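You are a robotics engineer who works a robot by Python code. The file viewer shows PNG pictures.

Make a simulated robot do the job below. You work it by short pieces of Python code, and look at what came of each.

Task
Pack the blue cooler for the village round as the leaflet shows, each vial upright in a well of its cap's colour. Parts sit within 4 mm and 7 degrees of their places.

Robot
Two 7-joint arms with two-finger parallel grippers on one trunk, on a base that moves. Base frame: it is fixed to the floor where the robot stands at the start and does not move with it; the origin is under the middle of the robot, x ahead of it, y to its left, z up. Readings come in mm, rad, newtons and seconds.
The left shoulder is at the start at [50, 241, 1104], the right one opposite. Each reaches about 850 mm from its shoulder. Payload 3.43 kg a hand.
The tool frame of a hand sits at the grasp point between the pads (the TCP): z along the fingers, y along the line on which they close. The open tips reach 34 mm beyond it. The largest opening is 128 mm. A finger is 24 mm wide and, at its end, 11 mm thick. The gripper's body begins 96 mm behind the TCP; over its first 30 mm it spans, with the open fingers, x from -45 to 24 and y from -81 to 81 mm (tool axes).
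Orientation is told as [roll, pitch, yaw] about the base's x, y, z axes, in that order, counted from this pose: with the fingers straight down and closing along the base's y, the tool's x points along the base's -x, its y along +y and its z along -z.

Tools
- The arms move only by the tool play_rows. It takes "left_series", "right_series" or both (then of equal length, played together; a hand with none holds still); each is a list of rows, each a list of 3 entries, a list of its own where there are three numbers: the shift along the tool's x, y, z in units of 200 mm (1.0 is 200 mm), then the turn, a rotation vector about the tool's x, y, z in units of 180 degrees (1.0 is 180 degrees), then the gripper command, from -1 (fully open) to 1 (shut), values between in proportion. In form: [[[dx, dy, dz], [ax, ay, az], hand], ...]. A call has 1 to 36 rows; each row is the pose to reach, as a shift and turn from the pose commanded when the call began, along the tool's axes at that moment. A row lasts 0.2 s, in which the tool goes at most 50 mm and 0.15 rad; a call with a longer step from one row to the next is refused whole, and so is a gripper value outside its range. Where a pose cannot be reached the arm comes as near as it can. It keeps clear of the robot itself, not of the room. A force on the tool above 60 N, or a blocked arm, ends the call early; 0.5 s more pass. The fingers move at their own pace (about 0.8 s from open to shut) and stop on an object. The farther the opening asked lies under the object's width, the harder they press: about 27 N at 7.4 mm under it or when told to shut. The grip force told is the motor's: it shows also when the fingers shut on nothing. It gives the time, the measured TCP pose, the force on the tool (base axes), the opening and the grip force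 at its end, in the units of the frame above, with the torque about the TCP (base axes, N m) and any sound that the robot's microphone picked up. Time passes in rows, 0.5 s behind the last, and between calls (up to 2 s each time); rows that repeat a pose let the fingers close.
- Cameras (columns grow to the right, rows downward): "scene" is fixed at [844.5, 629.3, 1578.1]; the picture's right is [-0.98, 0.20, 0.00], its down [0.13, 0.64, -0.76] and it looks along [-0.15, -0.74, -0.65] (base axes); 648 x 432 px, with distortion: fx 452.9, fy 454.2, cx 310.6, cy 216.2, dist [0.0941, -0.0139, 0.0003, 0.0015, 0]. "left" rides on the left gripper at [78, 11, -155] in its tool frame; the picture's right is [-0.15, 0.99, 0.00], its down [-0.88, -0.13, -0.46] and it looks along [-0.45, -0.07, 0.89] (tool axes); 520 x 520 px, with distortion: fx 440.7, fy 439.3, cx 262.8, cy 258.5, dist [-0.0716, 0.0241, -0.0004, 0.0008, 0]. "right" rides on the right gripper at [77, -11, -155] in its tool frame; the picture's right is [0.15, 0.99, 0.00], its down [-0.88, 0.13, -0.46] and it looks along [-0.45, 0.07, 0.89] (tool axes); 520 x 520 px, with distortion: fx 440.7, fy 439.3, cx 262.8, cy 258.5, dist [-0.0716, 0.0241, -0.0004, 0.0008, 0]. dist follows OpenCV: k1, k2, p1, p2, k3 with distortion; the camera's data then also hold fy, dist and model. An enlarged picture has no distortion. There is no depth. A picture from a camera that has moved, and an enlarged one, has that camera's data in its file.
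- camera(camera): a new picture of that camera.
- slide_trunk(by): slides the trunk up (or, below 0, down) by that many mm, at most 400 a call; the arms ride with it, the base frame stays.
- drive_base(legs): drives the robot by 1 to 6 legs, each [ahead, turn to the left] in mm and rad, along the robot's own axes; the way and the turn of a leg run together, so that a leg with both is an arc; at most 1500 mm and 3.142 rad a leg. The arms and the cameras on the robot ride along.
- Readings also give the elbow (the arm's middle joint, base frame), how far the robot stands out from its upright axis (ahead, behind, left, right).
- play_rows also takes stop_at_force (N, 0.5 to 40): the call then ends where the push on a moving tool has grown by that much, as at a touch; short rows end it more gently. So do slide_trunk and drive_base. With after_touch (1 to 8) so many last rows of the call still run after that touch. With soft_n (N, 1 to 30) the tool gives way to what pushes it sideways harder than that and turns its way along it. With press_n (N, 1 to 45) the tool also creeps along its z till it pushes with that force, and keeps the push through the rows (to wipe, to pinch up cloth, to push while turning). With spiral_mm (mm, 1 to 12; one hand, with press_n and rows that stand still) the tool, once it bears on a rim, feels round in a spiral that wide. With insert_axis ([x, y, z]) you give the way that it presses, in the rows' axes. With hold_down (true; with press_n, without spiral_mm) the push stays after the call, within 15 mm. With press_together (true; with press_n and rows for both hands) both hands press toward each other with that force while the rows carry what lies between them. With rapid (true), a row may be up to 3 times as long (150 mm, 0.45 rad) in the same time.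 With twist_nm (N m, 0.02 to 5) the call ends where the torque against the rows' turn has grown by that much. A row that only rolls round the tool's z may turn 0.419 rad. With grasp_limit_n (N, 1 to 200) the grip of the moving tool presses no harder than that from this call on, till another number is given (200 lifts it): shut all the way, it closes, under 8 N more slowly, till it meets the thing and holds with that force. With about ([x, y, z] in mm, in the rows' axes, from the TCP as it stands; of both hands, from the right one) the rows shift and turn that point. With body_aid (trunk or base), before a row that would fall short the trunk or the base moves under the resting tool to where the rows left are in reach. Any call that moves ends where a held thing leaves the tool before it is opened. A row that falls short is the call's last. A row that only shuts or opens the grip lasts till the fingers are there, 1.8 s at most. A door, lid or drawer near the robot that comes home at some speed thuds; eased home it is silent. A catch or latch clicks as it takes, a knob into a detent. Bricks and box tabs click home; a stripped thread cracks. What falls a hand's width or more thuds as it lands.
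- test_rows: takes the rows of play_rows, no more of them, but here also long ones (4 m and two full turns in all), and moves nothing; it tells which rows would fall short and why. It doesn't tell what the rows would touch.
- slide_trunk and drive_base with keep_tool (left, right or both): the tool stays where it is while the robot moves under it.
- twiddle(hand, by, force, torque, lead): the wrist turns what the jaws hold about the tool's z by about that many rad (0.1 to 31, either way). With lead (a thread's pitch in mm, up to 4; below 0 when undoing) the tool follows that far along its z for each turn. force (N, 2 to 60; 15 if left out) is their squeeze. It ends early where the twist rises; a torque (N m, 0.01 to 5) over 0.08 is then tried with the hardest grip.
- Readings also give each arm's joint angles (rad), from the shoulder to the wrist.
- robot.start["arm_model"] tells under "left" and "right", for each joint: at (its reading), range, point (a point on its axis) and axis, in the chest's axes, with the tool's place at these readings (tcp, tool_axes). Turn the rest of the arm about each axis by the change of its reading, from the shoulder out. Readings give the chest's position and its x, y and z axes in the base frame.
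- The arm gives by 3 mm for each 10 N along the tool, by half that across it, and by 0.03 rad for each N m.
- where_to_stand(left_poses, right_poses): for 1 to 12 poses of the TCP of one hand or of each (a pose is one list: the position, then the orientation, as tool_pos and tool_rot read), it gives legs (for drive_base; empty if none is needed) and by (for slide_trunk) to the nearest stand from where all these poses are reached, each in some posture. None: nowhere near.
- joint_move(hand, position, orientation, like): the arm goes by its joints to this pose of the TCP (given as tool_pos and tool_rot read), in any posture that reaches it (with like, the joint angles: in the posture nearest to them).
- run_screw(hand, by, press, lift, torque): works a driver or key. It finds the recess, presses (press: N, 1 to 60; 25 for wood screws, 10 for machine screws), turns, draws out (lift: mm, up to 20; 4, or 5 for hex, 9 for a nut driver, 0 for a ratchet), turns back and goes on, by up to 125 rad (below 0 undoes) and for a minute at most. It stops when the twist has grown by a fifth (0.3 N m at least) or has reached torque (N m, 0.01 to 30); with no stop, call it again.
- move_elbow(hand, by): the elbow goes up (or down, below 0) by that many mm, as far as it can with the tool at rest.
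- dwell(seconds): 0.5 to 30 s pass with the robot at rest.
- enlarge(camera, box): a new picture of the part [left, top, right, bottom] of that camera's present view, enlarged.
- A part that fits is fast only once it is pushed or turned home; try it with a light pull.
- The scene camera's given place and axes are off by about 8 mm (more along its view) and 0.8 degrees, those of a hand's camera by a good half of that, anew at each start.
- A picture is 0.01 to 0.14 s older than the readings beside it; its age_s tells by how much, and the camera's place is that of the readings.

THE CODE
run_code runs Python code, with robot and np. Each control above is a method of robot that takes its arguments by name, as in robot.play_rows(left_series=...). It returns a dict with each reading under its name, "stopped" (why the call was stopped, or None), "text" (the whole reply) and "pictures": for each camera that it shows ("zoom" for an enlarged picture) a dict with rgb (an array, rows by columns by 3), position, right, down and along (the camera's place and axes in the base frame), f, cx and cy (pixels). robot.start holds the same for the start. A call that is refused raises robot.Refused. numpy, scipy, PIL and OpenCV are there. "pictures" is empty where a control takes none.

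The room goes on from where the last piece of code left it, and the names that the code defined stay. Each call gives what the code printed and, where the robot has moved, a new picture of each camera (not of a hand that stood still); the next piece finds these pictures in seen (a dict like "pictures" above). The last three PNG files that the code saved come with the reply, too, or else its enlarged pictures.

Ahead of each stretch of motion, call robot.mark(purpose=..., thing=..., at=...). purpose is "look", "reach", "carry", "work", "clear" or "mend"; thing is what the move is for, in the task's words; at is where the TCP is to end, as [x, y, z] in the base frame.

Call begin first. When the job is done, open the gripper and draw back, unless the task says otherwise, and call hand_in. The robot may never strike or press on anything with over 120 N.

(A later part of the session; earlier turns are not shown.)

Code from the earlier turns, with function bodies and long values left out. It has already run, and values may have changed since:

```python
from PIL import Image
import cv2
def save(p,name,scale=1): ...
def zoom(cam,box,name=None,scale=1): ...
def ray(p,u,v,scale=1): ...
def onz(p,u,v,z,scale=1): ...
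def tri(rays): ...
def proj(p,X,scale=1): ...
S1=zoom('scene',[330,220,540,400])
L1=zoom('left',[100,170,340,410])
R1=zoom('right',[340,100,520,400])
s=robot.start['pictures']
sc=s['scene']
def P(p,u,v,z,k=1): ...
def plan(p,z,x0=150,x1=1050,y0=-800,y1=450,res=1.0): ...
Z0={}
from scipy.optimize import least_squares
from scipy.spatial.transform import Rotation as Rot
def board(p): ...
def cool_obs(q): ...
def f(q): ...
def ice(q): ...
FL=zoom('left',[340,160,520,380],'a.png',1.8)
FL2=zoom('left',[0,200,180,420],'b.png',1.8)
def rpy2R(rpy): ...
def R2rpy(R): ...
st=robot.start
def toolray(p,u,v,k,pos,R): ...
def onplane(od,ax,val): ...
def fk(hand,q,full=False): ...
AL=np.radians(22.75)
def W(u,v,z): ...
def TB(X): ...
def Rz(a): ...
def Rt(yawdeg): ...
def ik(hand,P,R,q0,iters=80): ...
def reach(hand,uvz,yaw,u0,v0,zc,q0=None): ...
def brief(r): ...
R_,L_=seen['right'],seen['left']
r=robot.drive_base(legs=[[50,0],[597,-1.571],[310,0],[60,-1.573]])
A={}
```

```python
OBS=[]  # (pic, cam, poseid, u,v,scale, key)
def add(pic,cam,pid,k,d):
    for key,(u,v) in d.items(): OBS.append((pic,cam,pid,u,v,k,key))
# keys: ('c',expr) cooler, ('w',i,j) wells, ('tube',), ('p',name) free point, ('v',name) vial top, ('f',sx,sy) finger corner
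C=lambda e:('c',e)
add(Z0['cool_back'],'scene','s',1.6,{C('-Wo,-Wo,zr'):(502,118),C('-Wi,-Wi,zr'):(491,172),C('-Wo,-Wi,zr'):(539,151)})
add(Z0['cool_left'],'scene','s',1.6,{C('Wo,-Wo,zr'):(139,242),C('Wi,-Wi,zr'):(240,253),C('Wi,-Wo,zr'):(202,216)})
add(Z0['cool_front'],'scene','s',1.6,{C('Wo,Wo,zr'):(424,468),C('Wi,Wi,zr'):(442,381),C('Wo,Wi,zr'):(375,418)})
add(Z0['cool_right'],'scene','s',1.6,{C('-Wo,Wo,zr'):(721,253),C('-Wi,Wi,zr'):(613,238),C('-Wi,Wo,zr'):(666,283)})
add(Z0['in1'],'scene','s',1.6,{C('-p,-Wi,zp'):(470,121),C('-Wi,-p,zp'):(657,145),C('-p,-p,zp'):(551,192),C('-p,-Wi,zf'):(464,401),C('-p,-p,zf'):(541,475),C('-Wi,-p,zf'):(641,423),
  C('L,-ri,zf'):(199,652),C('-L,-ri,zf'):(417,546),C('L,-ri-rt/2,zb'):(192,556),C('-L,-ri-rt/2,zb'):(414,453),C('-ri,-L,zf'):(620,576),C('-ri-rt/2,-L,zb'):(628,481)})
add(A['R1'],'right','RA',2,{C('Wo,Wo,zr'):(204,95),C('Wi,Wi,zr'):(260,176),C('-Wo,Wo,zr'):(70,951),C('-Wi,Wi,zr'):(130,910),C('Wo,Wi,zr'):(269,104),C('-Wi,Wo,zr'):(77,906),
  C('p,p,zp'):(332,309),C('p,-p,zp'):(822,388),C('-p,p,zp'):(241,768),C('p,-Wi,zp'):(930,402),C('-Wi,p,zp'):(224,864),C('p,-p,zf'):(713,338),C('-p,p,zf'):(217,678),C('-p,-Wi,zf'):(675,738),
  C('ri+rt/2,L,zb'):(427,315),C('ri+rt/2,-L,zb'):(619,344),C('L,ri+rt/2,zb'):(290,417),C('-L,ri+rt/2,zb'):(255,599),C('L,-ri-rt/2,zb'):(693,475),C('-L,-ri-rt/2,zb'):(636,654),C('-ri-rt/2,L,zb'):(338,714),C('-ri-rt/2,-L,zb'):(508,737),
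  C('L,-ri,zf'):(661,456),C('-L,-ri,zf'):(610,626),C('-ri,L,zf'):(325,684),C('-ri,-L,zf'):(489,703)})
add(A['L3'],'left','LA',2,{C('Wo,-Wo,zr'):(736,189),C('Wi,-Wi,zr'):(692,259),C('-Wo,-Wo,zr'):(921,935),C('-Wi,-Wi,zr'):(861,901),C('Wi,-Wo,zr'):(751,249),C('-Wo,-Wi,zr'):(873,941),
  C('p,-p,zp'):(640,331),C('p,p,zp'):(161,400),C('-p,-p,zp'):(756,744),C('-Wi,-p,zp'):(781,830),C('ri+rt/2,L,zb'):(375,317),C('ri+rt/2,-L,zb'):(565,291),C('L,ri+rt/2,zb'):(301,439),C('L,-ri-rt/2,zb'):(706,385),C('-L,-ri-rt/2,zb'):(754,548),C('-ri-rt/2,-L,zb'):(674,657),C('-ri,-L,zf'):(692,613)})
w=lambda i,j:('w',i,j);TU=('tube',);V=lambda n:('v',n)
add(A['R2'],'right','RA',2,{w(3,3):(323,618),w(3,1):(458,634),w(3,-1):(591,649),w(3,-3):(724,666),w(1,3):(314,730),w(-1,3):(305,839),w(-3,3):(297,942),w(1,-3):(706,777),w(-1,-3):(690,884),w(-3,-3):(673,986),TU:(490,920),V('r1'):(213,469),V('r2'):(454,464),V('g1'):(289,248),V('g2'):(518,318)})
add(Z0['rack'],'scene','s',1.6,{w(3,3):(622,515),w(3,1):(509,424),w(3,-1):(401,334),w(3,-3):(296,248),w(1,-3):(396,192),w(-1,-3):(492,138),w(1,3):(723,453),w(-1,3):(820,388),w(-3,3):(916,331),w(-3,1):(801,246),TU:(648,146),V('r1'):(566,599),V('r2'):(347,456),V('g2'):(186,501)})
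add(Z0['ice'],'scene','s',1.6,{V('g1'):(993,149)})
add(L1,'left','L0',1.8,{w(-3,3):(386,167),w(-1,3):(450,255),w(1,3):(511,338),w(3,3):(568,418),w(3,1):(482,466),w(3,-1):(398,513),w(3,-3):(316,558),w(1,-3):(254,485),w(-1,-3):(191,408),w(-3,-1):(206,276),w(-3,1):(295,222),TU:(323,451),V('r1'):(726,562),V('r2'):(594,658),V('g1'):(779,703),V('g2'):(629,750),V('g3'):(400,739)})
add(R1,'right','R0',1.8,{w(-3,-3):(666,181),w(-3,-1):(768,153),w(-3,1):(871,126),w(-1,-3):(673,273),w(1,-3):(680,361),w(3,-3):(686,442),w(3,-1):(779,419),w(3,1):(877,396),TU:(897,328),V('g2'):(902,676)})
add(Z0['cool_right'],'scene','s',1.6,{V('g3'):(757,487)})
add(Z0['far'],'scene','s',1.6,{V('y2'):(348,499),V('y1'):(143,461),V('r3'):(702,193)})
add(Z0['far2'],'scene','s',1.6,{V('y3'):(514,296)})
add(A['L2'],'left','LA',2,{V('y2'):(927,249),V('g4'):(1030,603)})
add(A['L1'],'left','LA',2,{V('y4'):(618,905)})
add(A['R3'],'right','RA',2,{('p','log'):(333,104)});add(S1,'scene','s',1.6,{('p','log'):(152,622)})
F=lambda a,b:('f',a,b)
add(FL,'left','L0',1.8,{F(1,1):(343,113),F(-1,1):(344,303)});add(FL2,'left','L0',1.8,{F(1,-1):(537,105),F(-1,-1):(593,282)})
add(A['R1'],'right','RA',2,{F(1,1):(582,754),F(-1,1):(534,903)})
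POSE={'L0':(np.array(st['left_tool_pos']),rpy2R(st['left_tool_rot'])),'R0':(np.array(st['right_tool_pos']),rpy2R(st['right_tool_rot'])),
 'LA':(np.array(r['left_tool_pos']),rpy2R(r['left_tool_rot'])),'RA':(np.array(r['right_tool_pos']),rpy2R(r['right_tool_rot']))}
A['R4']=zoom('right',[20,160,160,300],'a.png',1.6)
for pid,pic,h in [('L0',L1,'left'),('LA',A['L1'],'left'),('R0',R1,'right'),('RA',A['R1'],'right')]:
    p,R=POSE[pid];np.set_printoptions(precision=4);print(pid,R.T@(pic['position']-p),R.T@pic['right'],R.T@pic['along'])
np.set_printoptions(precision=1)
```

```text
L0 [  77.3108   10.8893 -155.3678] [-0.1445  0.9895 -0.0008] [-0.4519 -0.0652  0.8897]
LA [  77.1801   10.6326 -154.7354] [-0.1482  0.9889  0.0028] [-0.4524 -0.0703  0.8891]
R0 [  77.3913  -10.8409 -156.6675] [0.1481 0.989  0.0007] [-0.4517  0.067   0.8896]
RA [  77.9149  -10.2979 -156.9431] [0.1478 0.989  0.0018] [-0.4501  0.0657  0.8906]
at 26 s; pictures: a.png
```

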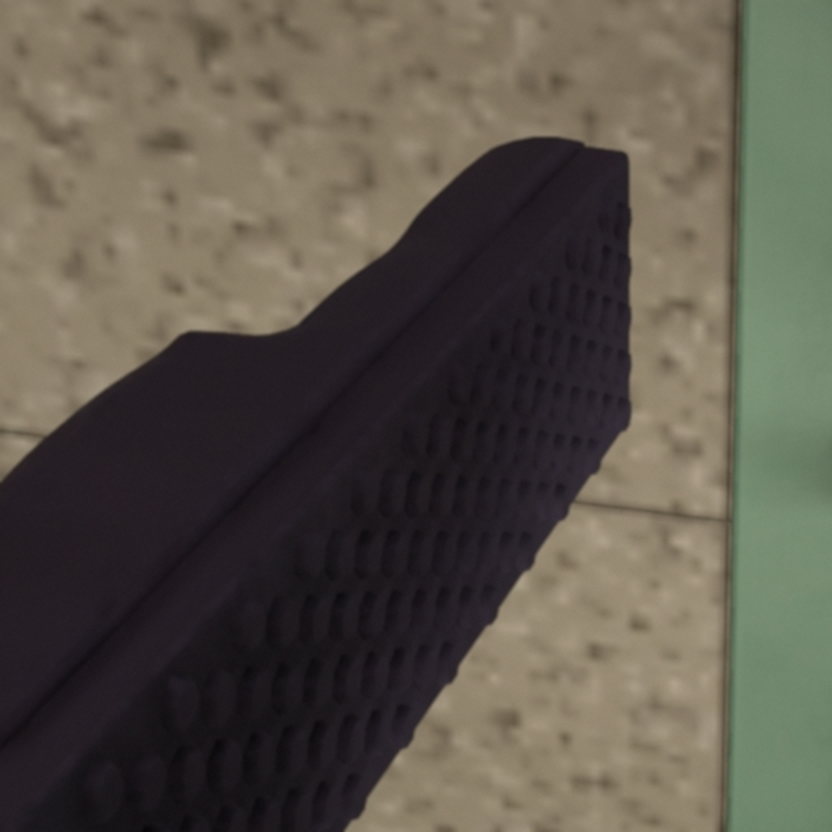

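```python
np.set_printoptions(precision=4)
for p in (s['left'],L_,A['L'],A['L1'],s['right'],R_,A['R'],A['R1']): print(p['position'],p['right'][2],p['down'][2],p['along'][2])
np.set_printoptions(precision=1)
add(A['R4'],'right','RA',1.6,{F(1,-1):(628,153),F(-1,-1):(629,422)})
def camR(p): return np.stack([p['right'],p['down'],p['along']],1)
def orth(M): u_,_,vt=np.linalg.svd(M);return u_@vt
MN={}
def set_nominal():
    for h in('left','right'):
        seenp={}
        for pic,cam,pid,*_ in OBS:
            if cam==h: seenp[pid]=pic
        ts=[POSE[k][1].T@(p['position']-POSE[k][0]) for k,p in seenp.items()]
        Rs=[POSE[k][1].T@camR(p) for k,p in seenp.items()]
        MN[h]=(np.mean(ts,0),orth(np.mean(Rs,0)))
set_nominal()
PAR=dict(cu=640.5,cv=-271.5,cyaw=0.,Wo=113.,Wi=98.,p=67.,zr=1000.,zp=960.,zf=874.,zb=903.,ri=63.,rt=2.5,L=30.,
 ru=391.,rv=-127.,ryaw=0.,rs=15.5,zw=875.,zt=920.,zv=906.,fx=11.5,fy=64.,fz=34.)
def toolpose(pic,cam,pid):
    t,Rm=MN[cam];R1_=orth(camR(pic))@Rm.T;p1=pic['position']-R1_@t
    p2,R2_=POSE[pid]
    return (p1+p2)/2,orth(R1_+R2_)
def point(key,P):
    if key[0]=='c':
        a,b,z=eval(key[1],{},P);c,s_=np.cos(P['cyaw']),np.sin(P['cyaw'])
        return W(P['cu']+a*c-b*s_,P['cv']+a*s_+b*c,z)
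    if key[0] in('w','tube'):
        a,b,z=(key[1]*P['rs'],key[2]*P['rs'],P['zw']) if key[0]=='w' else (0,0,P['zt'])
        c,s_=np.cos(P['ryaw']),np.sin(P['ryaw']);return W(P['ru']+a*c-b*s_,P['rv']+a*s_+b*c,z)
    if key[0]=='v': return W(P[key[1]+'_u'],P[key[1]+'_v'],P['zv'])
    if key[0]=='p': return W(P[key[1]+'_u'],P[key[1]+'_v'],P[key[1]+'_z'])
def g3(P,n): return np.array([P[n+'0'],P[n+'1'],P[n+'2']])
def mount(cam,P):
    t,Rm=MN[cam];return t+g3(P,cam+'_t'),Rm@Rot.from_rotvec(g3(P,cam+'_r')/1000).as_matrix()
def campose(pic,cam,pid,P):
    if cam=='scene': return pic['position']+g3(P,'scene_t'),orth(camR(pic))@Rot.from_rotvec(g3(P,'scene_r')/1000).as_matrix()
    p,R=toolpose(pic,cam,pid)
    if pid+'_t0' in P: p=p+g3(P,pid+'_t');R=Rot.from_rotvec(g3(P,pid+'_r')/1000).as_matrix()@R
    t,Rm=mount(cam,P);return p+R@t,R@Rm
def solve(verbose=True):
    set_nominal()
    P=PAR;prior={}
    for cam in('scene','left','right'):
        for i in range(3):
            for n,sg in((cam+'_t%d'%i,8 if cam=='scene' else 3.5),(cam+'_r%d'%i,14 if cam=='scene' else 7)): P.setdefault(n,0.);prior[n]=(0,sg)
    und=[]
    for pic,cam,pid,u,v,k,key in OBS:
        if cam!='scene':
            for i in range(3):
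                for n,sg in((pid+'_t%d'%i,0.5),(pid+'_r%d'%i,1.3)): P.setdefault(n,0.);prior[n]=(0,sg)
        if key[0] in 'vp' and key[1]+'_u' not in P:
            X=TB(onz(pic,u,v,906,k));P[key[1]+'_u'],P[key[1]+'_v']=X[:2]
            if key[0]=='p':P[key[1]+'_z']=906.
        d=camR(pic).T@ray(pic,u,v,k)[1];und.append(d[:2]/d[2])
    prior.update(fz=(34,1.0),fy=(64,1.0),fx=(11.5,1));prior.update(XPRIOR)
    names=list(P)
    def res(x,split=False):
        Q=dict(zip(names,x));cache={};out=[]
        for (pic,cam,pid,u,v,k,key),m in zip(OBS,und):
            if key[0]=='f':
                t,Rm=mount(cam,Q);hw=Q['fy'] if len(key)==3 else key[3]/2+Q['fy']-64
                c=Rm.T@(np.array([key[1]*Q['fx'],key[2]*hw,Q['fz']])-t);sg=1.0
            else:
                if (cam,pid) not in cache: cache[cam,pid]=campose(pic,cam,pid,Q)
                o,R=cache[cam,pid];c=R.T@(point(key,Q)-o);sg=0.25 if cam=='scene' else 0.4
            out.append((c[:2]/c[2]-m)*445/sg)
        if split: return np.array(out)
        return np.concatenate([np.ravel(out),[(Q[n]-m)/sg for n,(m,sg) in prior.items()]])
    r=least_squares(res,[P[n] for n in names],loss='soft_l1',f_scale=2,x_scale='jac')
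    P.update(dict(zip(names,r.x)))
    sd=dict(zip(names,np.sqrt(np.diag(np.linalg.pinv(r.jac.T@r.jac)))))
    e=np.linalg.norm(res(r.x,True),axis=1)
    print('rms',np.sqrt((e**2).mean()),[(OBS[i][2],OBS[i][6],round(e[i],1)) for i in np.argsort(-e)[:6]])
    if verbose: print({n:(round(float(P[n]),4 if 'yaw' in n else 1),round(float(sd[n]),4 if 'yaw' in n else 1)) for n in names if n.split('_')[0] not in POSE})
    return sd
XPRIOR={}
sd=solve()
print({k:np.r_[g3(PAR,k+'_t'),g3(PAR,k+'_r')] for k in POSE})
```

```text
[ 196.5  146.4 1312.9] -0.0015 0.4552 -0.8905
[ 596.1  824.7 1432.2] -0.0003 0.456 -0.89
[ 994.3 -113.  1433.3] -0.0021 0.4558 -0.8901
[ 994.3 -113.  1433.3] -0.0021 0.4558 -0.8901
[ 312.3 -216.8 1288.9] 0.0016 0.4551 -0.8904
[ 844.3  533.9 1407.8] 0.0026 0.4535 -0.8912
[ 742.5  172.6 1409.4] 0.0003 0.4542 -0.8909
[ 742.5  172.6 1409.4] 0.0003 0.4542 -0.8909
rms 0.9751765182297524 [('RA', ('c', '-p,p,zp'), np.float64(4.2)), ('RA', ('c', 'p,-p,zp'), np.float64(3.1)), ('RA', ('c', 'p,-p,zf'), np.float64(2.6)), ('RA', ('c', '-p,-Wi,zf'), np.float64(2.6)), ('LA', ('c', '-p,-p,zp'), np.float64(2.2)), ('R0', ('w', 3, 1), np.float64(2.1))]
{'cu': (645.1, 0.5), 'cv': (-270.8, 0.4), 'cyaw': (0.0162, 0.0016), 'Wo': (113.0, 0.2), 'Wi': (98.1, 0.2), 'p': (67.4, 0.2), 'zr': (1008.4, 1.6), 'zp': (968.5, 1.6), 'zf': (883.4, 1.7), 'zb': (911.8, 1.7), 'ri': (63.4, 0.3), 'rt': (1.9, 0.6), 'L': (29.5, 0.1), 'ru': (389.7, 0.5), 'rv': (-126.8, 0.5), 'ryaw': (0.0159, 0.0022), 'rs': (15.5, 0.0), 'zw': (879.3, 1.5), 'zt': (923.5, 1.5), 'zv': (909.0, 1.5), 'fx': (11.5, 0.2), 'fy': (64.6, 0.6), 'fz': (34.4, 1.0), 'scene_t0': (-2.2, 1.5), 'scene_r0': (0.9, 1.5), 'scene_t1': (2.4, 1.7), 'scene_r1': (-7.7, 1.5), 'scene_t2': (5.9, 2.4), 'scene_r2': (-14.3, 1.3), 'left_t0': (1.8, 0.8),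 'left_r0': (7.7, 2.1), 'left_t1': (2.9, 0.5), 'left_r1': (4.1, 1.7), 'left_t2': (-2.0, 1.7), 'left_r2': (-0.1, 1.8), 'right_t0': (3.1, 0.8), 'right_r0': (-2.0, 1.8), 'right_t1': (-1.2, 0.5), 'right_r1': (1.2, 1.6), 'right_t2': (-1.5, 1.7), 'right_r2': (4.9, 1.7), 'r1_u': (485.5, 0.6), 'r1_v': (-56.4, 0.6), 'r2_u': (494.8, 0.6), 'r2_v': (-106.6, 0.6), 'g1_u': (538.3, 0.6), 'g1_v': (-68.1, 0.6), 'g2_u': (530.1, 0.6), 'g2_v': (-115.8, 0.6), 'g3_u': (490.0, 0.6), 'g3_v': (-173.1, 0.6), 'y2_u': (733.3, 1.1), 'y2_v': (-762.2, 1.4), 'y1_u': (773.1, 1.4), 'y1_v': (-810.9, 2.0), 'r3_u': (580.7, 1.5), 'r3_v': (-860.5, 2.2), 'y3_u': (534.5, 1.4), 'y3_v': (-760.8, 1.9), 'g4_u': (588.7, 1.3), 'g4_v': (-818.2, 1.6), 'y4_u': (559.9, 0.9), 'y4_v': (-431.7, 0.8), 'log_u': (760.0, 0.8), 'log_v': (-43.7, 0.8), 'log_z': (897.2, 1.7)}
{'L0': array([-0.1, -0.1,  0.1, -0.1,  0.2, -0.1]), 'R0': array([-0.2,  0.3,  0.2,  0.8,  0. ,  0.3]), 'LA': array([-0.1, -0. , -0.1,  0. , -0. ,  0.5]), 'RA': array([ 0.5, -0.1, -0.2,  0.6,  0.3,  0. ])}
at 26 s; pictures: none, as the robot has not moved
```

```python
def fix(pic,cam,pid='s'):
    o,R=campose(pic,cam,pid,PAR);q=dict(pic);q.update(position=o,right=R[:,0],down=R[:,1],along=R[:,2]);return q
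fS=lambda k:fix(Z0[k],'scene')
fRA=lambda k:fix(A[k],'right','RA');fLA=lambda k:fix(A[k],'left','LA')
def T3(*obs):
    X,e=tri([ray(*o) for o in obs]);return TB(X),np.round(e,1)
print('table corner',T3((fix(S1,'scene'),924,249,1.6),(fix(s['left'],'left','L0'),220,110,1),(fRA('R'),141,356,1)))
print('rack corner top',T3((fS('rack'),612,650,1.6),(fix(L1,'left','L0'),633,403,1.8),(fRA('R2'),277,520,2)))
print('stand foot',T3((fS('far2'),820,560,1.6),(fLA('L2'),578,790,2)),T3((fS('far2'),803,547,1.6),(fLA('L2'),600,785,2)))
print('lid corner',T3((fS('far2'),575,408,1.6),(fLA('L2'),700,737,2)),T3((fS('far'),250,682,1.6),(fLA('L2'),799,122,2)))
save(Z0['lid'],'a.png',1.6);save(Z0['lid2'],'b.png',1.6);save(Z0['logger'],'c.png',1.6)
```

```text
table corner (array([269.6,  -7.6, 856.7]), array([1.4, 1.1, 0.4]))
rack corner top (array([449.2, -65.1, 861.1]), array([0.8, 0.9, 0. ]))
stand foot (array([ 492.8, -657.7,  859.5]), array([0.7, 0.7])) (array([ 492.6, -668.2,  857.7]), array([0.4, 0.4]))
lid corner (array([ 550.6, -690.1,  915.3]), array([2.1, 2.1])) (array([ 779.4, -722.4,  890.4]), array([0.4, 0.4]))
at 26 s; pictures: a.png, b.png, c.png
```

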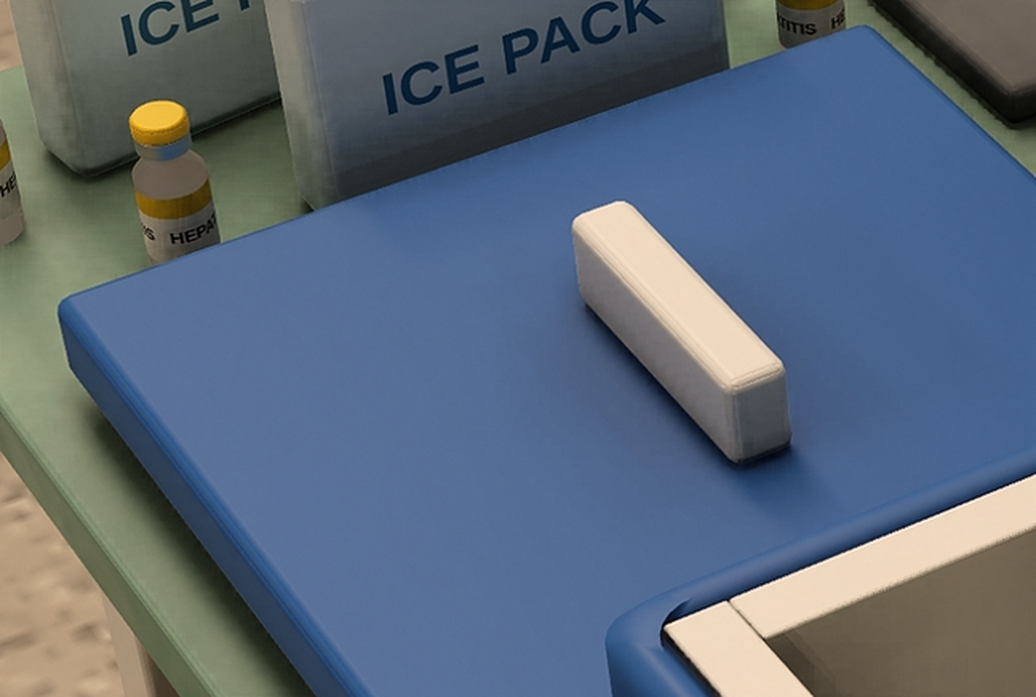

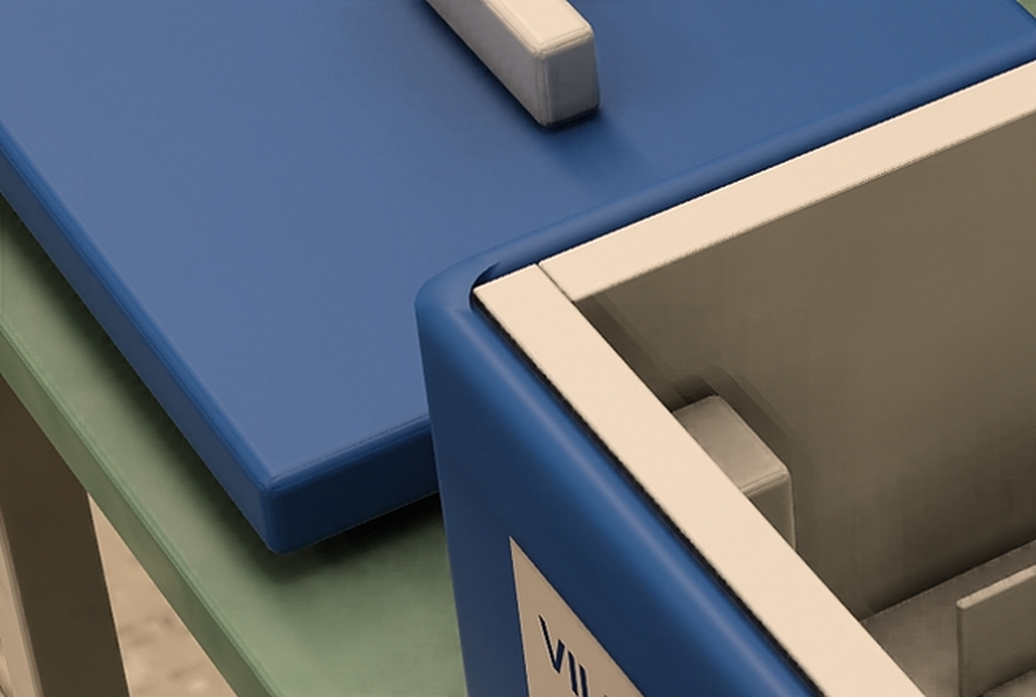

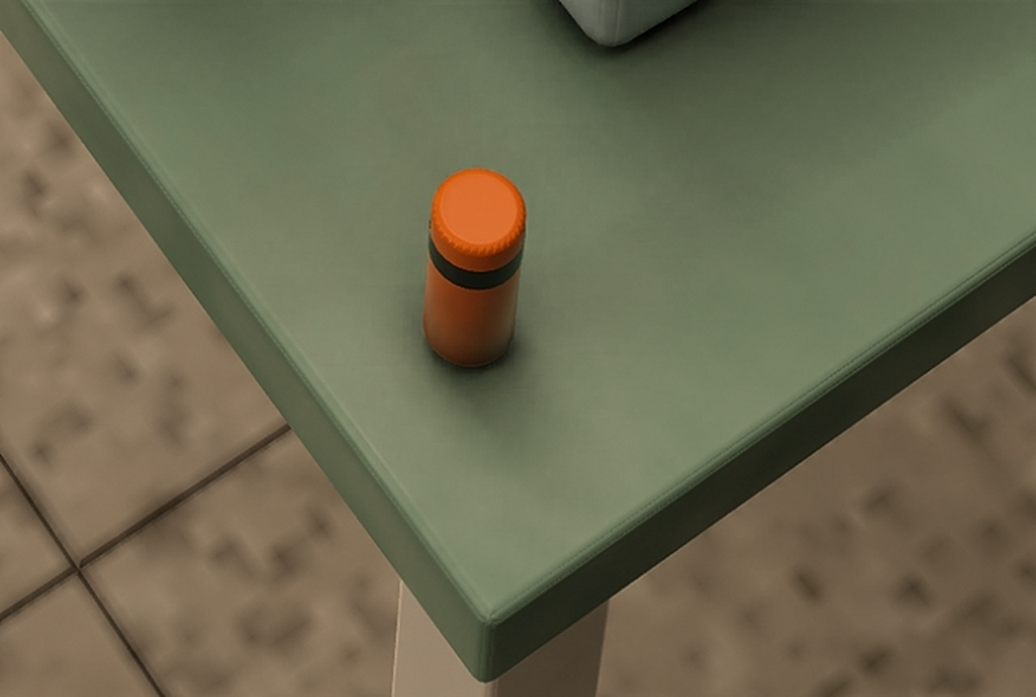

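```python
from scipy.ndimage import map_coordinates,gaussian_filter
from scipy.spatial import ConvexHull
ZT=858.
_sph=np.array([[np.cos(a)*np.cos(b),np.sin(a)*np.cos(b),np.sin(b)] for a in np.linspace(0,np.pi/2,5) for b in np.linspace(0,np.pi/2,5)])
def rbox(l,t,h,r):
    return np.concatenate([(np.array([l/2-r,t/2-r,h/2-r])+r*_sph)*np.array([a,b,c]) for a in(1,-1) for b in(1,-1) for c in(1,-1)])
def placed(pts,u,v,z,yaw): return pts@Rz(AL+yaw).T+W(u,v,z)
def cyl(r,z0,z1,n=48,bev=0.7):
    a=np.linspace(0,2*np.pi,n,endpoint=False)
    return np.concatenate([np.c_[rr*np.cos(a),rr*np.sin(a),np.full(n,z)] for rr,z in((r,z0),(r,z1-bev),(r-bev,z1))])
def outline(pic,X,step=6):
    uv=proj(pic,X);h=uv[ConvexHull(uv).vertices];h2=np.roll(h,-1,0);seg=np.linalg.norm(h2-h,axis=1);cs=np.r_[0,np.cumsum(seg)]
    t=np.arange(0,cs[-1],step);i=np.searchsorted(cs,t,'right')-1;d=(h2-h)[i]/seg[i,None]
    return h[i]+d*(t-cs[i])[:,None],np.c_[d[:,1],-d[:,0]]
def edges(pic,p,n,wid,chan=None):
    im=pic['rgb'].astype(float) if chan is None else chan(pic['rgb'].astype(float))[...,None]
    H,Wd=im.shape[:2];ts=np.arange(-wid-2,wid+2.01,0.25);q=p[:,None]+ts[None,:,None]*n[:,None]
    ok=(q[...,0].min(1)>1)&(q[...,0].max(1)<Wd-2)&(q[...,1].min(1)>1)&(q[...,1].max(1)<H-2)
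    prof=np.stack([map_coordinates(gaussian_filter(im[...,c],0.8),[q[...,1],q[...,0]],order=3,mode='nearest') for c in range(im.shape[2])],-1)
    g=np.gradient(prof,axis=1)*4
    g=np.linalg.norm(g,axis=2) if chan is None else np.maximum(-g[...,0],0)
    g[:,:8]=0;g[:,-8:]=0;j=g.argmax(1);gm=g.max(1)
    ok&=(j>8)&(j<len(ts)-9)&(gm>2.0)
    return p+ts[j][:,None]*n,ok,gm
def fitsil(model,x0,pics,free=None,wids=(10,5,3),masks=None,chan=None,step=6,show=None,scale=1.5):
    x=np.array(x0,float);free=list(range(len(x))) if free is None else free
    for wid in wids:
        E=[]
        for k,pic in enumerate(pics):
            p,n=outline(pic,model(x),step);e,ok,gm=edges(pic,p,n,wid,chan)
            if masks and masks[k] is not None: ok&=masks[k](p,n)
            E.append((e[ok],n[ok]))
        def res(y):
            xx=x.copy();xx[free]=y;X=model(xx)
            return np.concatenate([((proj(pic,X)@n.T).max(0)-(e*n).sum(1)) for pic,(e,n) in zip(pics,E) if len(e)])
        r=least_squares(res,x[free],loss='cauchy',f_scale=max(0.7,wid/4),x_scale='jac',diff_step=None);x[free]=r.x
    if show:
        ims=[]
        for pic,(e,n) in zip(pics,E):
            im=np.array(Image.fromarray(pic['rgb'].astype(np.uint8)).resize((int(pic['rgb'].shape[1]*scale),int(pic['rgb'].shape[0]*scale)),Image.BICUBIC))
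            p,_=outline(pic,model(x),3)
            for a in (p+.5)*scale-.5: cv2.circle(im,(int(round(a[0])),int(round(a[1]))),0,(255,0,255),-1)
            for a in (e+.5)*scale-.5: cv2.circle(im,(int(round(a[0])),int(round(a[1]))),1,(0,255,255),-1)
            ims.append(im)
        H=max(i.shape[0] for i in ims);Image.fromarray(np.hstack([np.pad(i,((0,H-i.shape[0]),(0,0),(0,0))) for i in ims])).save(show)
    return x,float(np.median(np.abs(r.fun))),len(r.fun)
packm=lambda x:placed(rbox(x[3],x[4],x[5],3.),x[0],x[1],ZT+x[5]/2,x[2])
print(TB(onz(fRA('R3'),455,725,ZT+85,2)),TB(onz(fLA('L1'),540,570,ZT+85,2)))
np.set_printoptions(precision=3)
xN,e,n=fitsil(packm,[648,-82,-0.02,128,26,85],[fS('ice'),fRA('R3')],wids=(14,7,4,3),show='a.png',scale=1.2);print(xN,e,n)
xM,e,n=fitsil(packm,[648,-430,0.03,*xN[3:]],[fLA('L1')],free=[0,1,2],wids=(20,10,5,3),show='b.png');print(xM,e,n)
print([TB(onz(fS('far'),u,v,ZT+xN[5],1.6)) for u,v in [(395,228),(675,290)]])
```

```text
[650.1 -84.4 943. ] [ 674.  -430.5  943. ]
[645.326 -83.108  -0.034 127.201  26.253  85.564] 0.8770997450968423 265
[ 654.041 -431.807    0.061  127.201   26.253   85.564] 0.5585063989224892 82
[array([ 684.376, -832.654,  943.564]), array([ 632.422, -758.911,  943.564])]
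at 26 s; pictures: a.png, b.png
```

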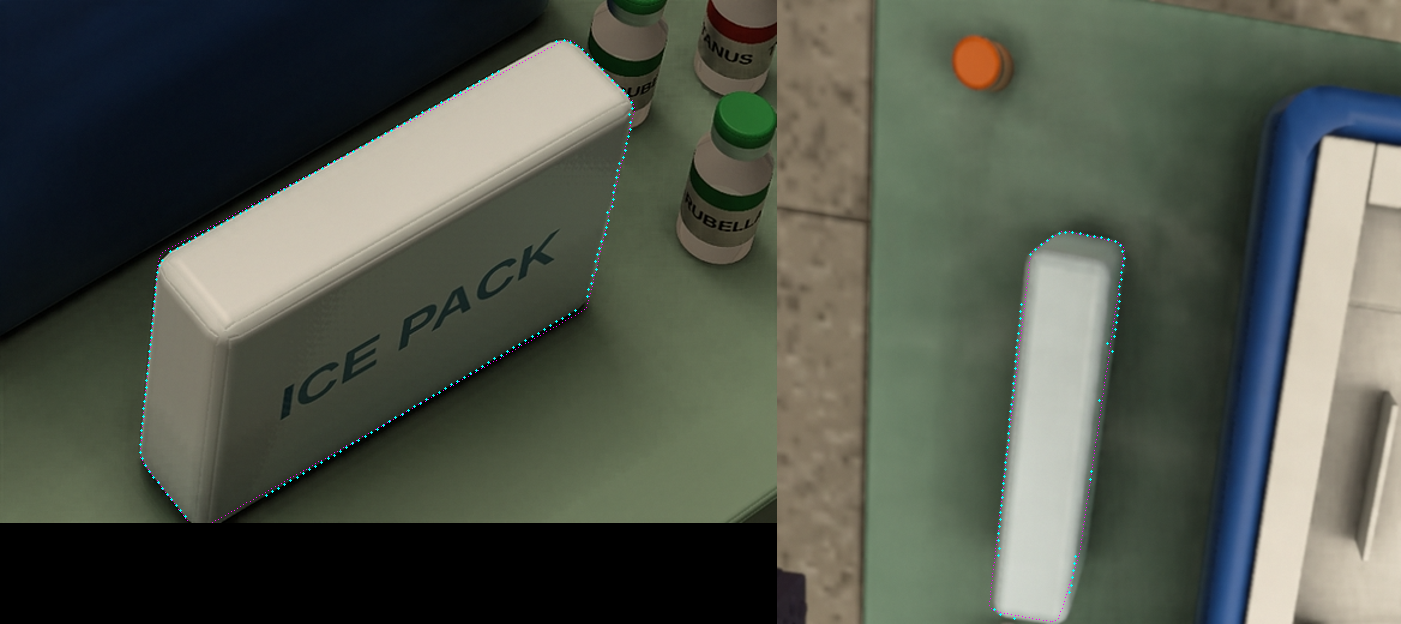

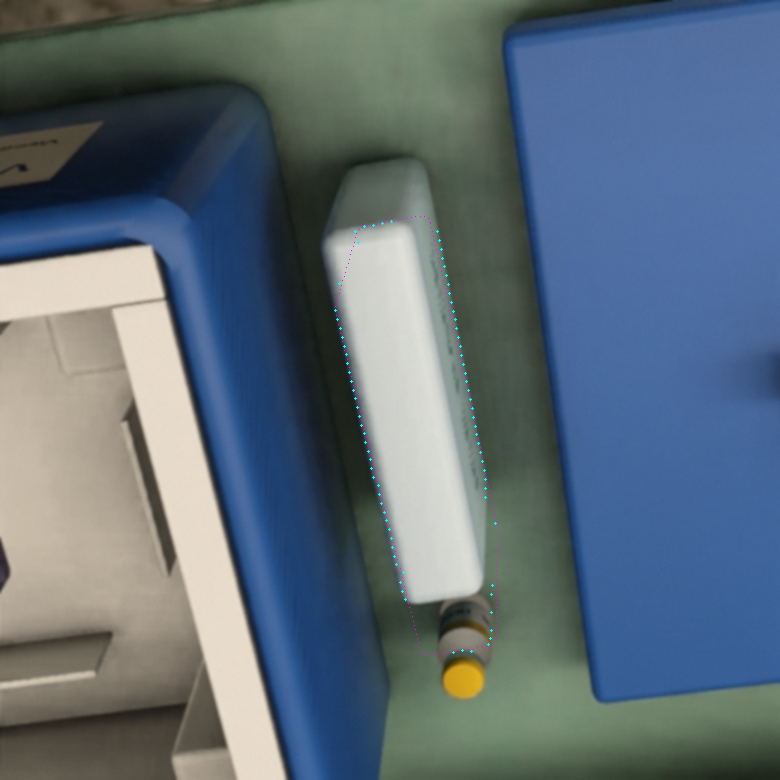

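```python
xM,e,n=fitsil(packm,[674,-430.5,0.06,*xN[3:]],[fLA('L1')],free=[0,1,2],wids=(8,5,3));print('M',xM,e,n)
xF1,e,n=fitsil(packm,[684,-833,0.13,*xN[3:]],[fS('far')],free=[0,1,2],wids=(16,8,5,3),show='a.png',masks=[lambda p,n:~((p[:,0]>275)&(p[:,1]>160))]);print('F1',xF1,e,n)
xF2,e,n=fitsil(packm,[632,-759,0.02,*xN[3:]],[fS('far')],free=[0,1,2],wids=(16,8,5,3),show='b.png',masks=[lambda p,n:n[:,1]<0.5]);print('F2',xF2,e,n)
lidm=lambda x:placed(rbox(x[3],x[3],x[4],3.),x[0],x[1],x[5]-x[4]/2,x[2])
xL,e,n=fitsil(lidm,[657,-600,0.02,246,20,890],[fS('lid'),fS('lid2'),fLA('L2')],wids=(16,8,5,3),show='c.png',scale=0.9);print('lid',xL,e,n)
hm=lambda x:placed(rbox(x[3],x[4],x[5],2.),x[0],x[1],xL[5]+x[5]/2,x[2])
xH,e,n=fitsil(hm,[xL[0],xL[1],xL[2],16,80,22],[fS('lid'),fLA('L2')],wids=(14,8,5,3));print('handle',xH,e,n)
print('pad',[TB(onz(fS('far2'),u,v,z,1.6)) for u,v,z in [(417,205,873),(722,468,873),(722,507,858),(768,178,893),(770,222,873)]])
```

```text
M [ 674.47  -430.482    0.057  127.201   26.253   85.564] 0.6976036236225127 99
F1 [ 682.598 -836.76     0.154  127.201   26.253   85.564] 0.2577027497807194 106
F2 [ 630.339 -763.471   -0.052  127.201   26.253   85.564] 0.2560572273799835 82
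lid [ 654.297 -604.589    0.067  243.242   22.951  887.775] 1.13851309877856 215
handle [ 654.73  -599.142    0.095   14.428   73.148   30.24 ] 0.9880750722360929 68
pad [array([ 508.214, -881.194,  873.   ]), array([ 503.012, -696.553,  873.   ]), array([ 502.589, -698.61 ,  858.   ]), array([ 422.679, -804.203,  893.   ]), array([ 419.022, -810.608,  873.   ])]
at 26 s; pictures: a.png, b.png, c.png
```

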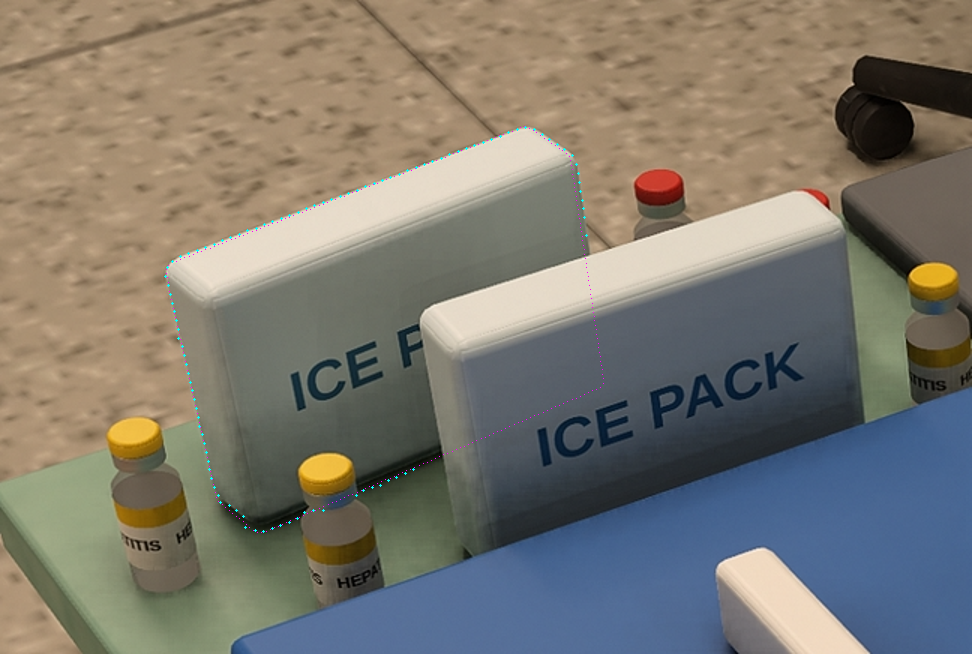

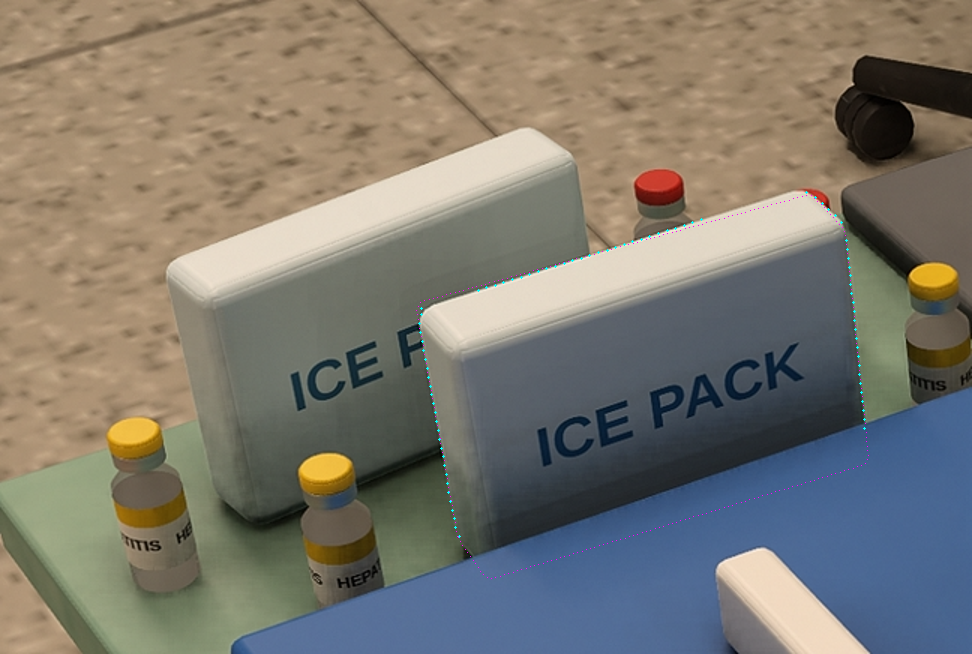

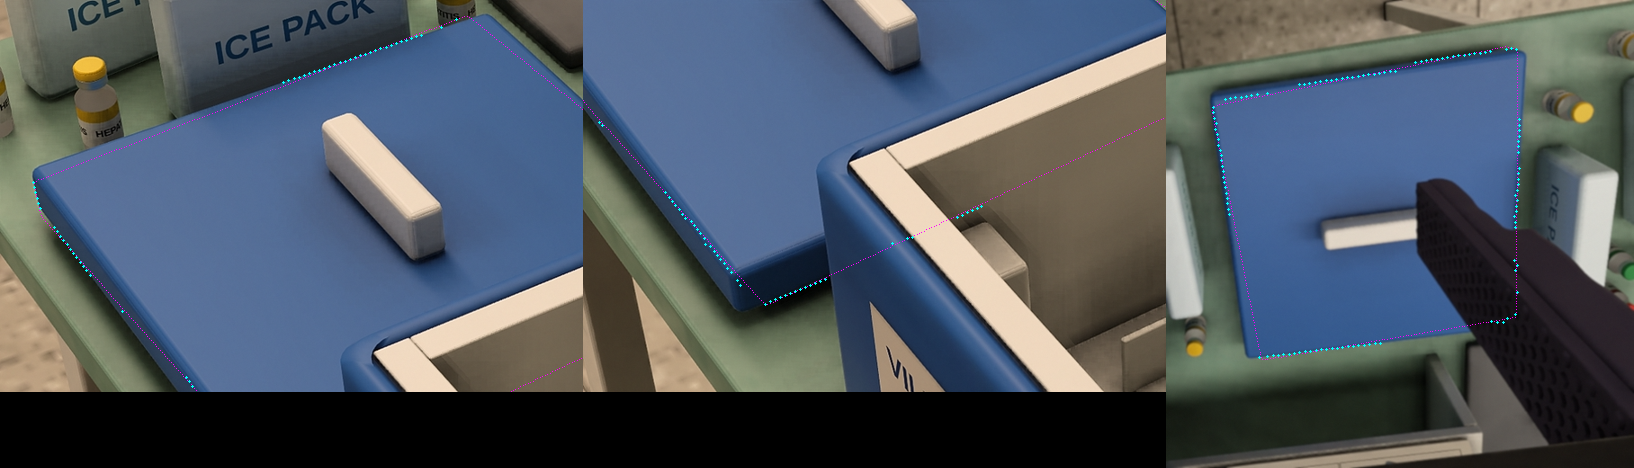

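```python
print([TB(onz(fLA('L2'),u,v,890,2)) for u,v in [(101,217),(800,125),(180,796)]],[TB(onz(fS('lid'),u,v,890,1.6)) for u,v in [(57,301),(866,23)]],TB(onz(fS('lid2'),270,485,890,1.6)))
xL,e,n=fitsil(lidm,[657,-598,0.016,246,22,890],[fS('lid'),fS('lid2'),fLA('L2')],wids=(6,5,3),show='c.png',scale=0.9,masks=[None,lambda p,n:p[:,0]<270,None]);print('lid',xL,e,n)
xH,e,n=fitsil(hm,[xL[0],xL[1],xL[2],16,80,22],[fS('lid'),fLA('L2')],wids=(10,8,5,3),show='a.png',scale=1.2);print('handle',xH,e,n)
xF2,e,n=fitsil(packm,[632,-760,-0.02,*xN[3:]],[fS('far'),fLA('L2')],free=[0,1,2],wids=(8,5,3),show='b.png',scale=1.2,masks=[lambda p,n:n[:,1]<0.5,lambda p,n:p[:,1]<260]);print('F2',xF2,e,n)
```

```text
[array([ 778.34 , -476.151,  890.   ]), array([ 777.894, -722.934,  890.   ]), array([ 531.612, -477.844,  890.   ])] [array([ 781.099, -722.337,  890.   ]), array([ 534.377, -724.882,  890.   ])] [ 777.71  -476.017  890.   ]
lid [ 655.408 -602.691    0.034  246.56    24.924  890.041] 1.1033386361511646 286
handle [ 655.473 -602.658    0.035   16.596   85.502   28.413] 0.6512588600618301 118
F2 [ 630.842 -762.093   -0.044  127.201   26.253   85.564] 0.3329544033166485 115
at 26 s; pictures: c.png, a.png, b.png
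```

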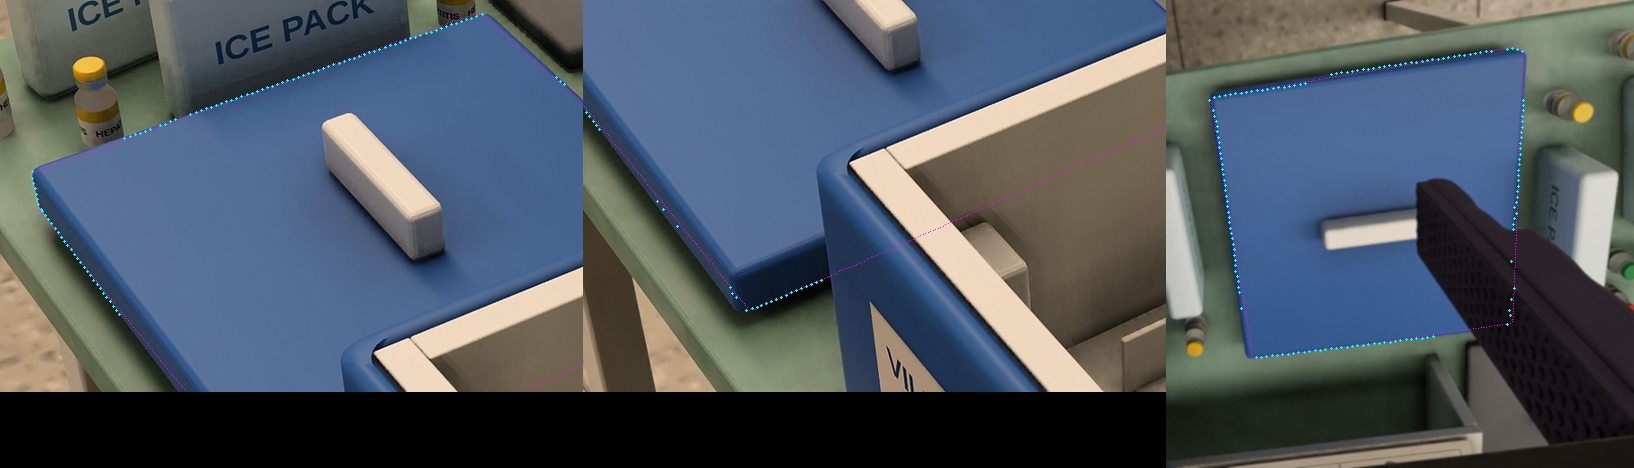

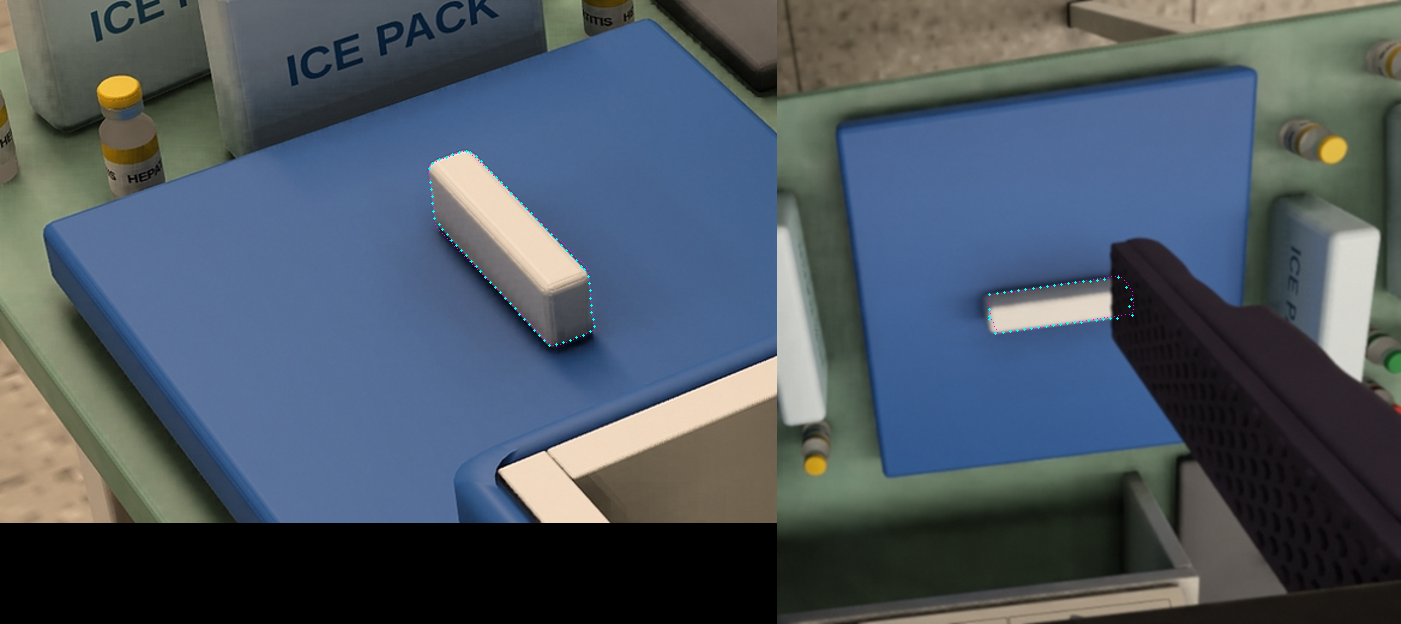

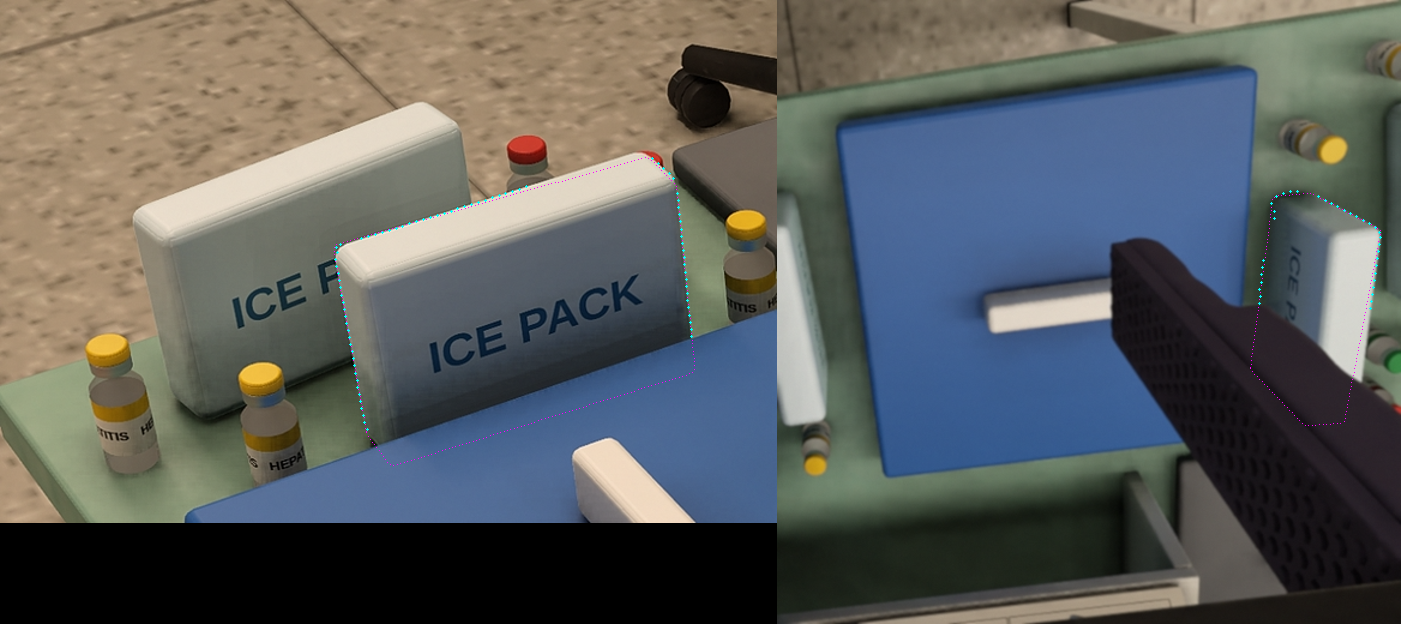

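```python
B=zoom('scene',[0,290,300,432],'a.png',1.6)
np.set_printoptions(precision=1)
scf=fix(sc,'scene')
Xb=T3((fS('cool_right'),632,33,1.6),(fRA('R'),319,313,1));print('board corner',Xb)
obs=np.array([(395,213),(284,126),(334,8),(478,68)])
f=lambda q:(proj(scf,board([q[0],q[1],Xb[0][2],*q[2:]]))-obs).ravel()
rr=least_squares(f,[520,-50,0.39,0.5,440,300]);BOARD=TB(board([rr.x[0],rr.x[1],Xb[0][2],*rr.x[2:]]));print(BOARD)
for v in (3,6,10): print('belly',[TB(onz(fLA('L'),40,v,z)) for z in (900,1000)])
vb=lambda x:cyl(x[2],ZT,ZT+x[3])+W(x[0],x[1],0)
capm=lambda x:cyl(x[2],x[3]-x[4],x[3])+W(x[0],x[1],0)
red=lambda im:im[...,0]-im[...,1]
grn=lambda im:im[...,1]-im[...,0]
yel=lambda im:(im[...,0]+im[...,1])/2-im[...,2]
np.set_printoptions(precision=2)
print(fitsil(capm,[PAR['r2_u'],PAR['r2_v'],8,909,7],[fS('rack'),fRA('R2'),fix(L1,'left','L0')],wids=(5,3),chan=red,step=3,show='b.png',scale=1))
print(fitsil(lambda x:cyl(x[2],ZT+0.5,ZT+34)+W(x[0],x[1],0),[PAR['r2_u'],PAR['r2_v'],10.5],[fS('rack')],wids=(5,3),step=3,masks=[lambda p,n:n[:,1]>-0.5],show='c.png',scale=1.6))
print('logger',fitsil(lambda x:cyl(x[2],ZT,x[3],bev=1.5)+W(x[0],x[1],0),[760,-43.7,8,898],[fS('logger'),fRA('R3')],wids=(6,3),chan=red,step=3))
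p=fS('rack')
print('well inner/outer',[np.linalg.norm(onz(p,*a,PAR['zw'],1.6)-onz(p,*b,PAR['zw'],1.6)) for a,b in [((441,421),(578,427)),((450,421),(569,427))]],'tube',[np.linalg.norm(onz(p,*a,PAR['zt'],1.6)-onz(p,*b,PAR['zt'],1.6)) for a,b in [((585,143),(711,150)),((600,144),(698,149))]])
```

```text
board corner (array([ 478.6, -238.7,  983.9]), array([0.4, 0.4]))
[[ 478.9 -240.3  983.9]
 [ 487.7 -667.9  983.9]
 [ 336.7 -670.9 1248.5]
 [ 327.9 -243.4 1248.5]]
belly [array([ 947. , -258.9,  900. ]), array([ 933.6, -302.4, 1000. ])]
belly [array([ 944.2, -258. ,  900. ]), array([ 931.3, -301.6, 1000. ])]
belly [array([ 940.5, -256.7,  900. ]), array([ 928.3, -300.5, 1000. ])]
(array([ 494.5 , -106.23,    7.61,  906.77,   -1.78]), 0.32860967610145053, 101)
(array([ 494.42, -106.03,    9.98]), 0.3465737118349921, 71)
logger (array([760.09, -43.22,   7.94, 897.06]), 0.2979791261543596, 152)
well inner/outer [np.float64(28.758639421017367), np.float64(24.9425756184225)] tube [np.float64(26.345709543911706), np.float64(20.515015199987335)]
at 26 s; pictures: a.png, b.png, c.png
```

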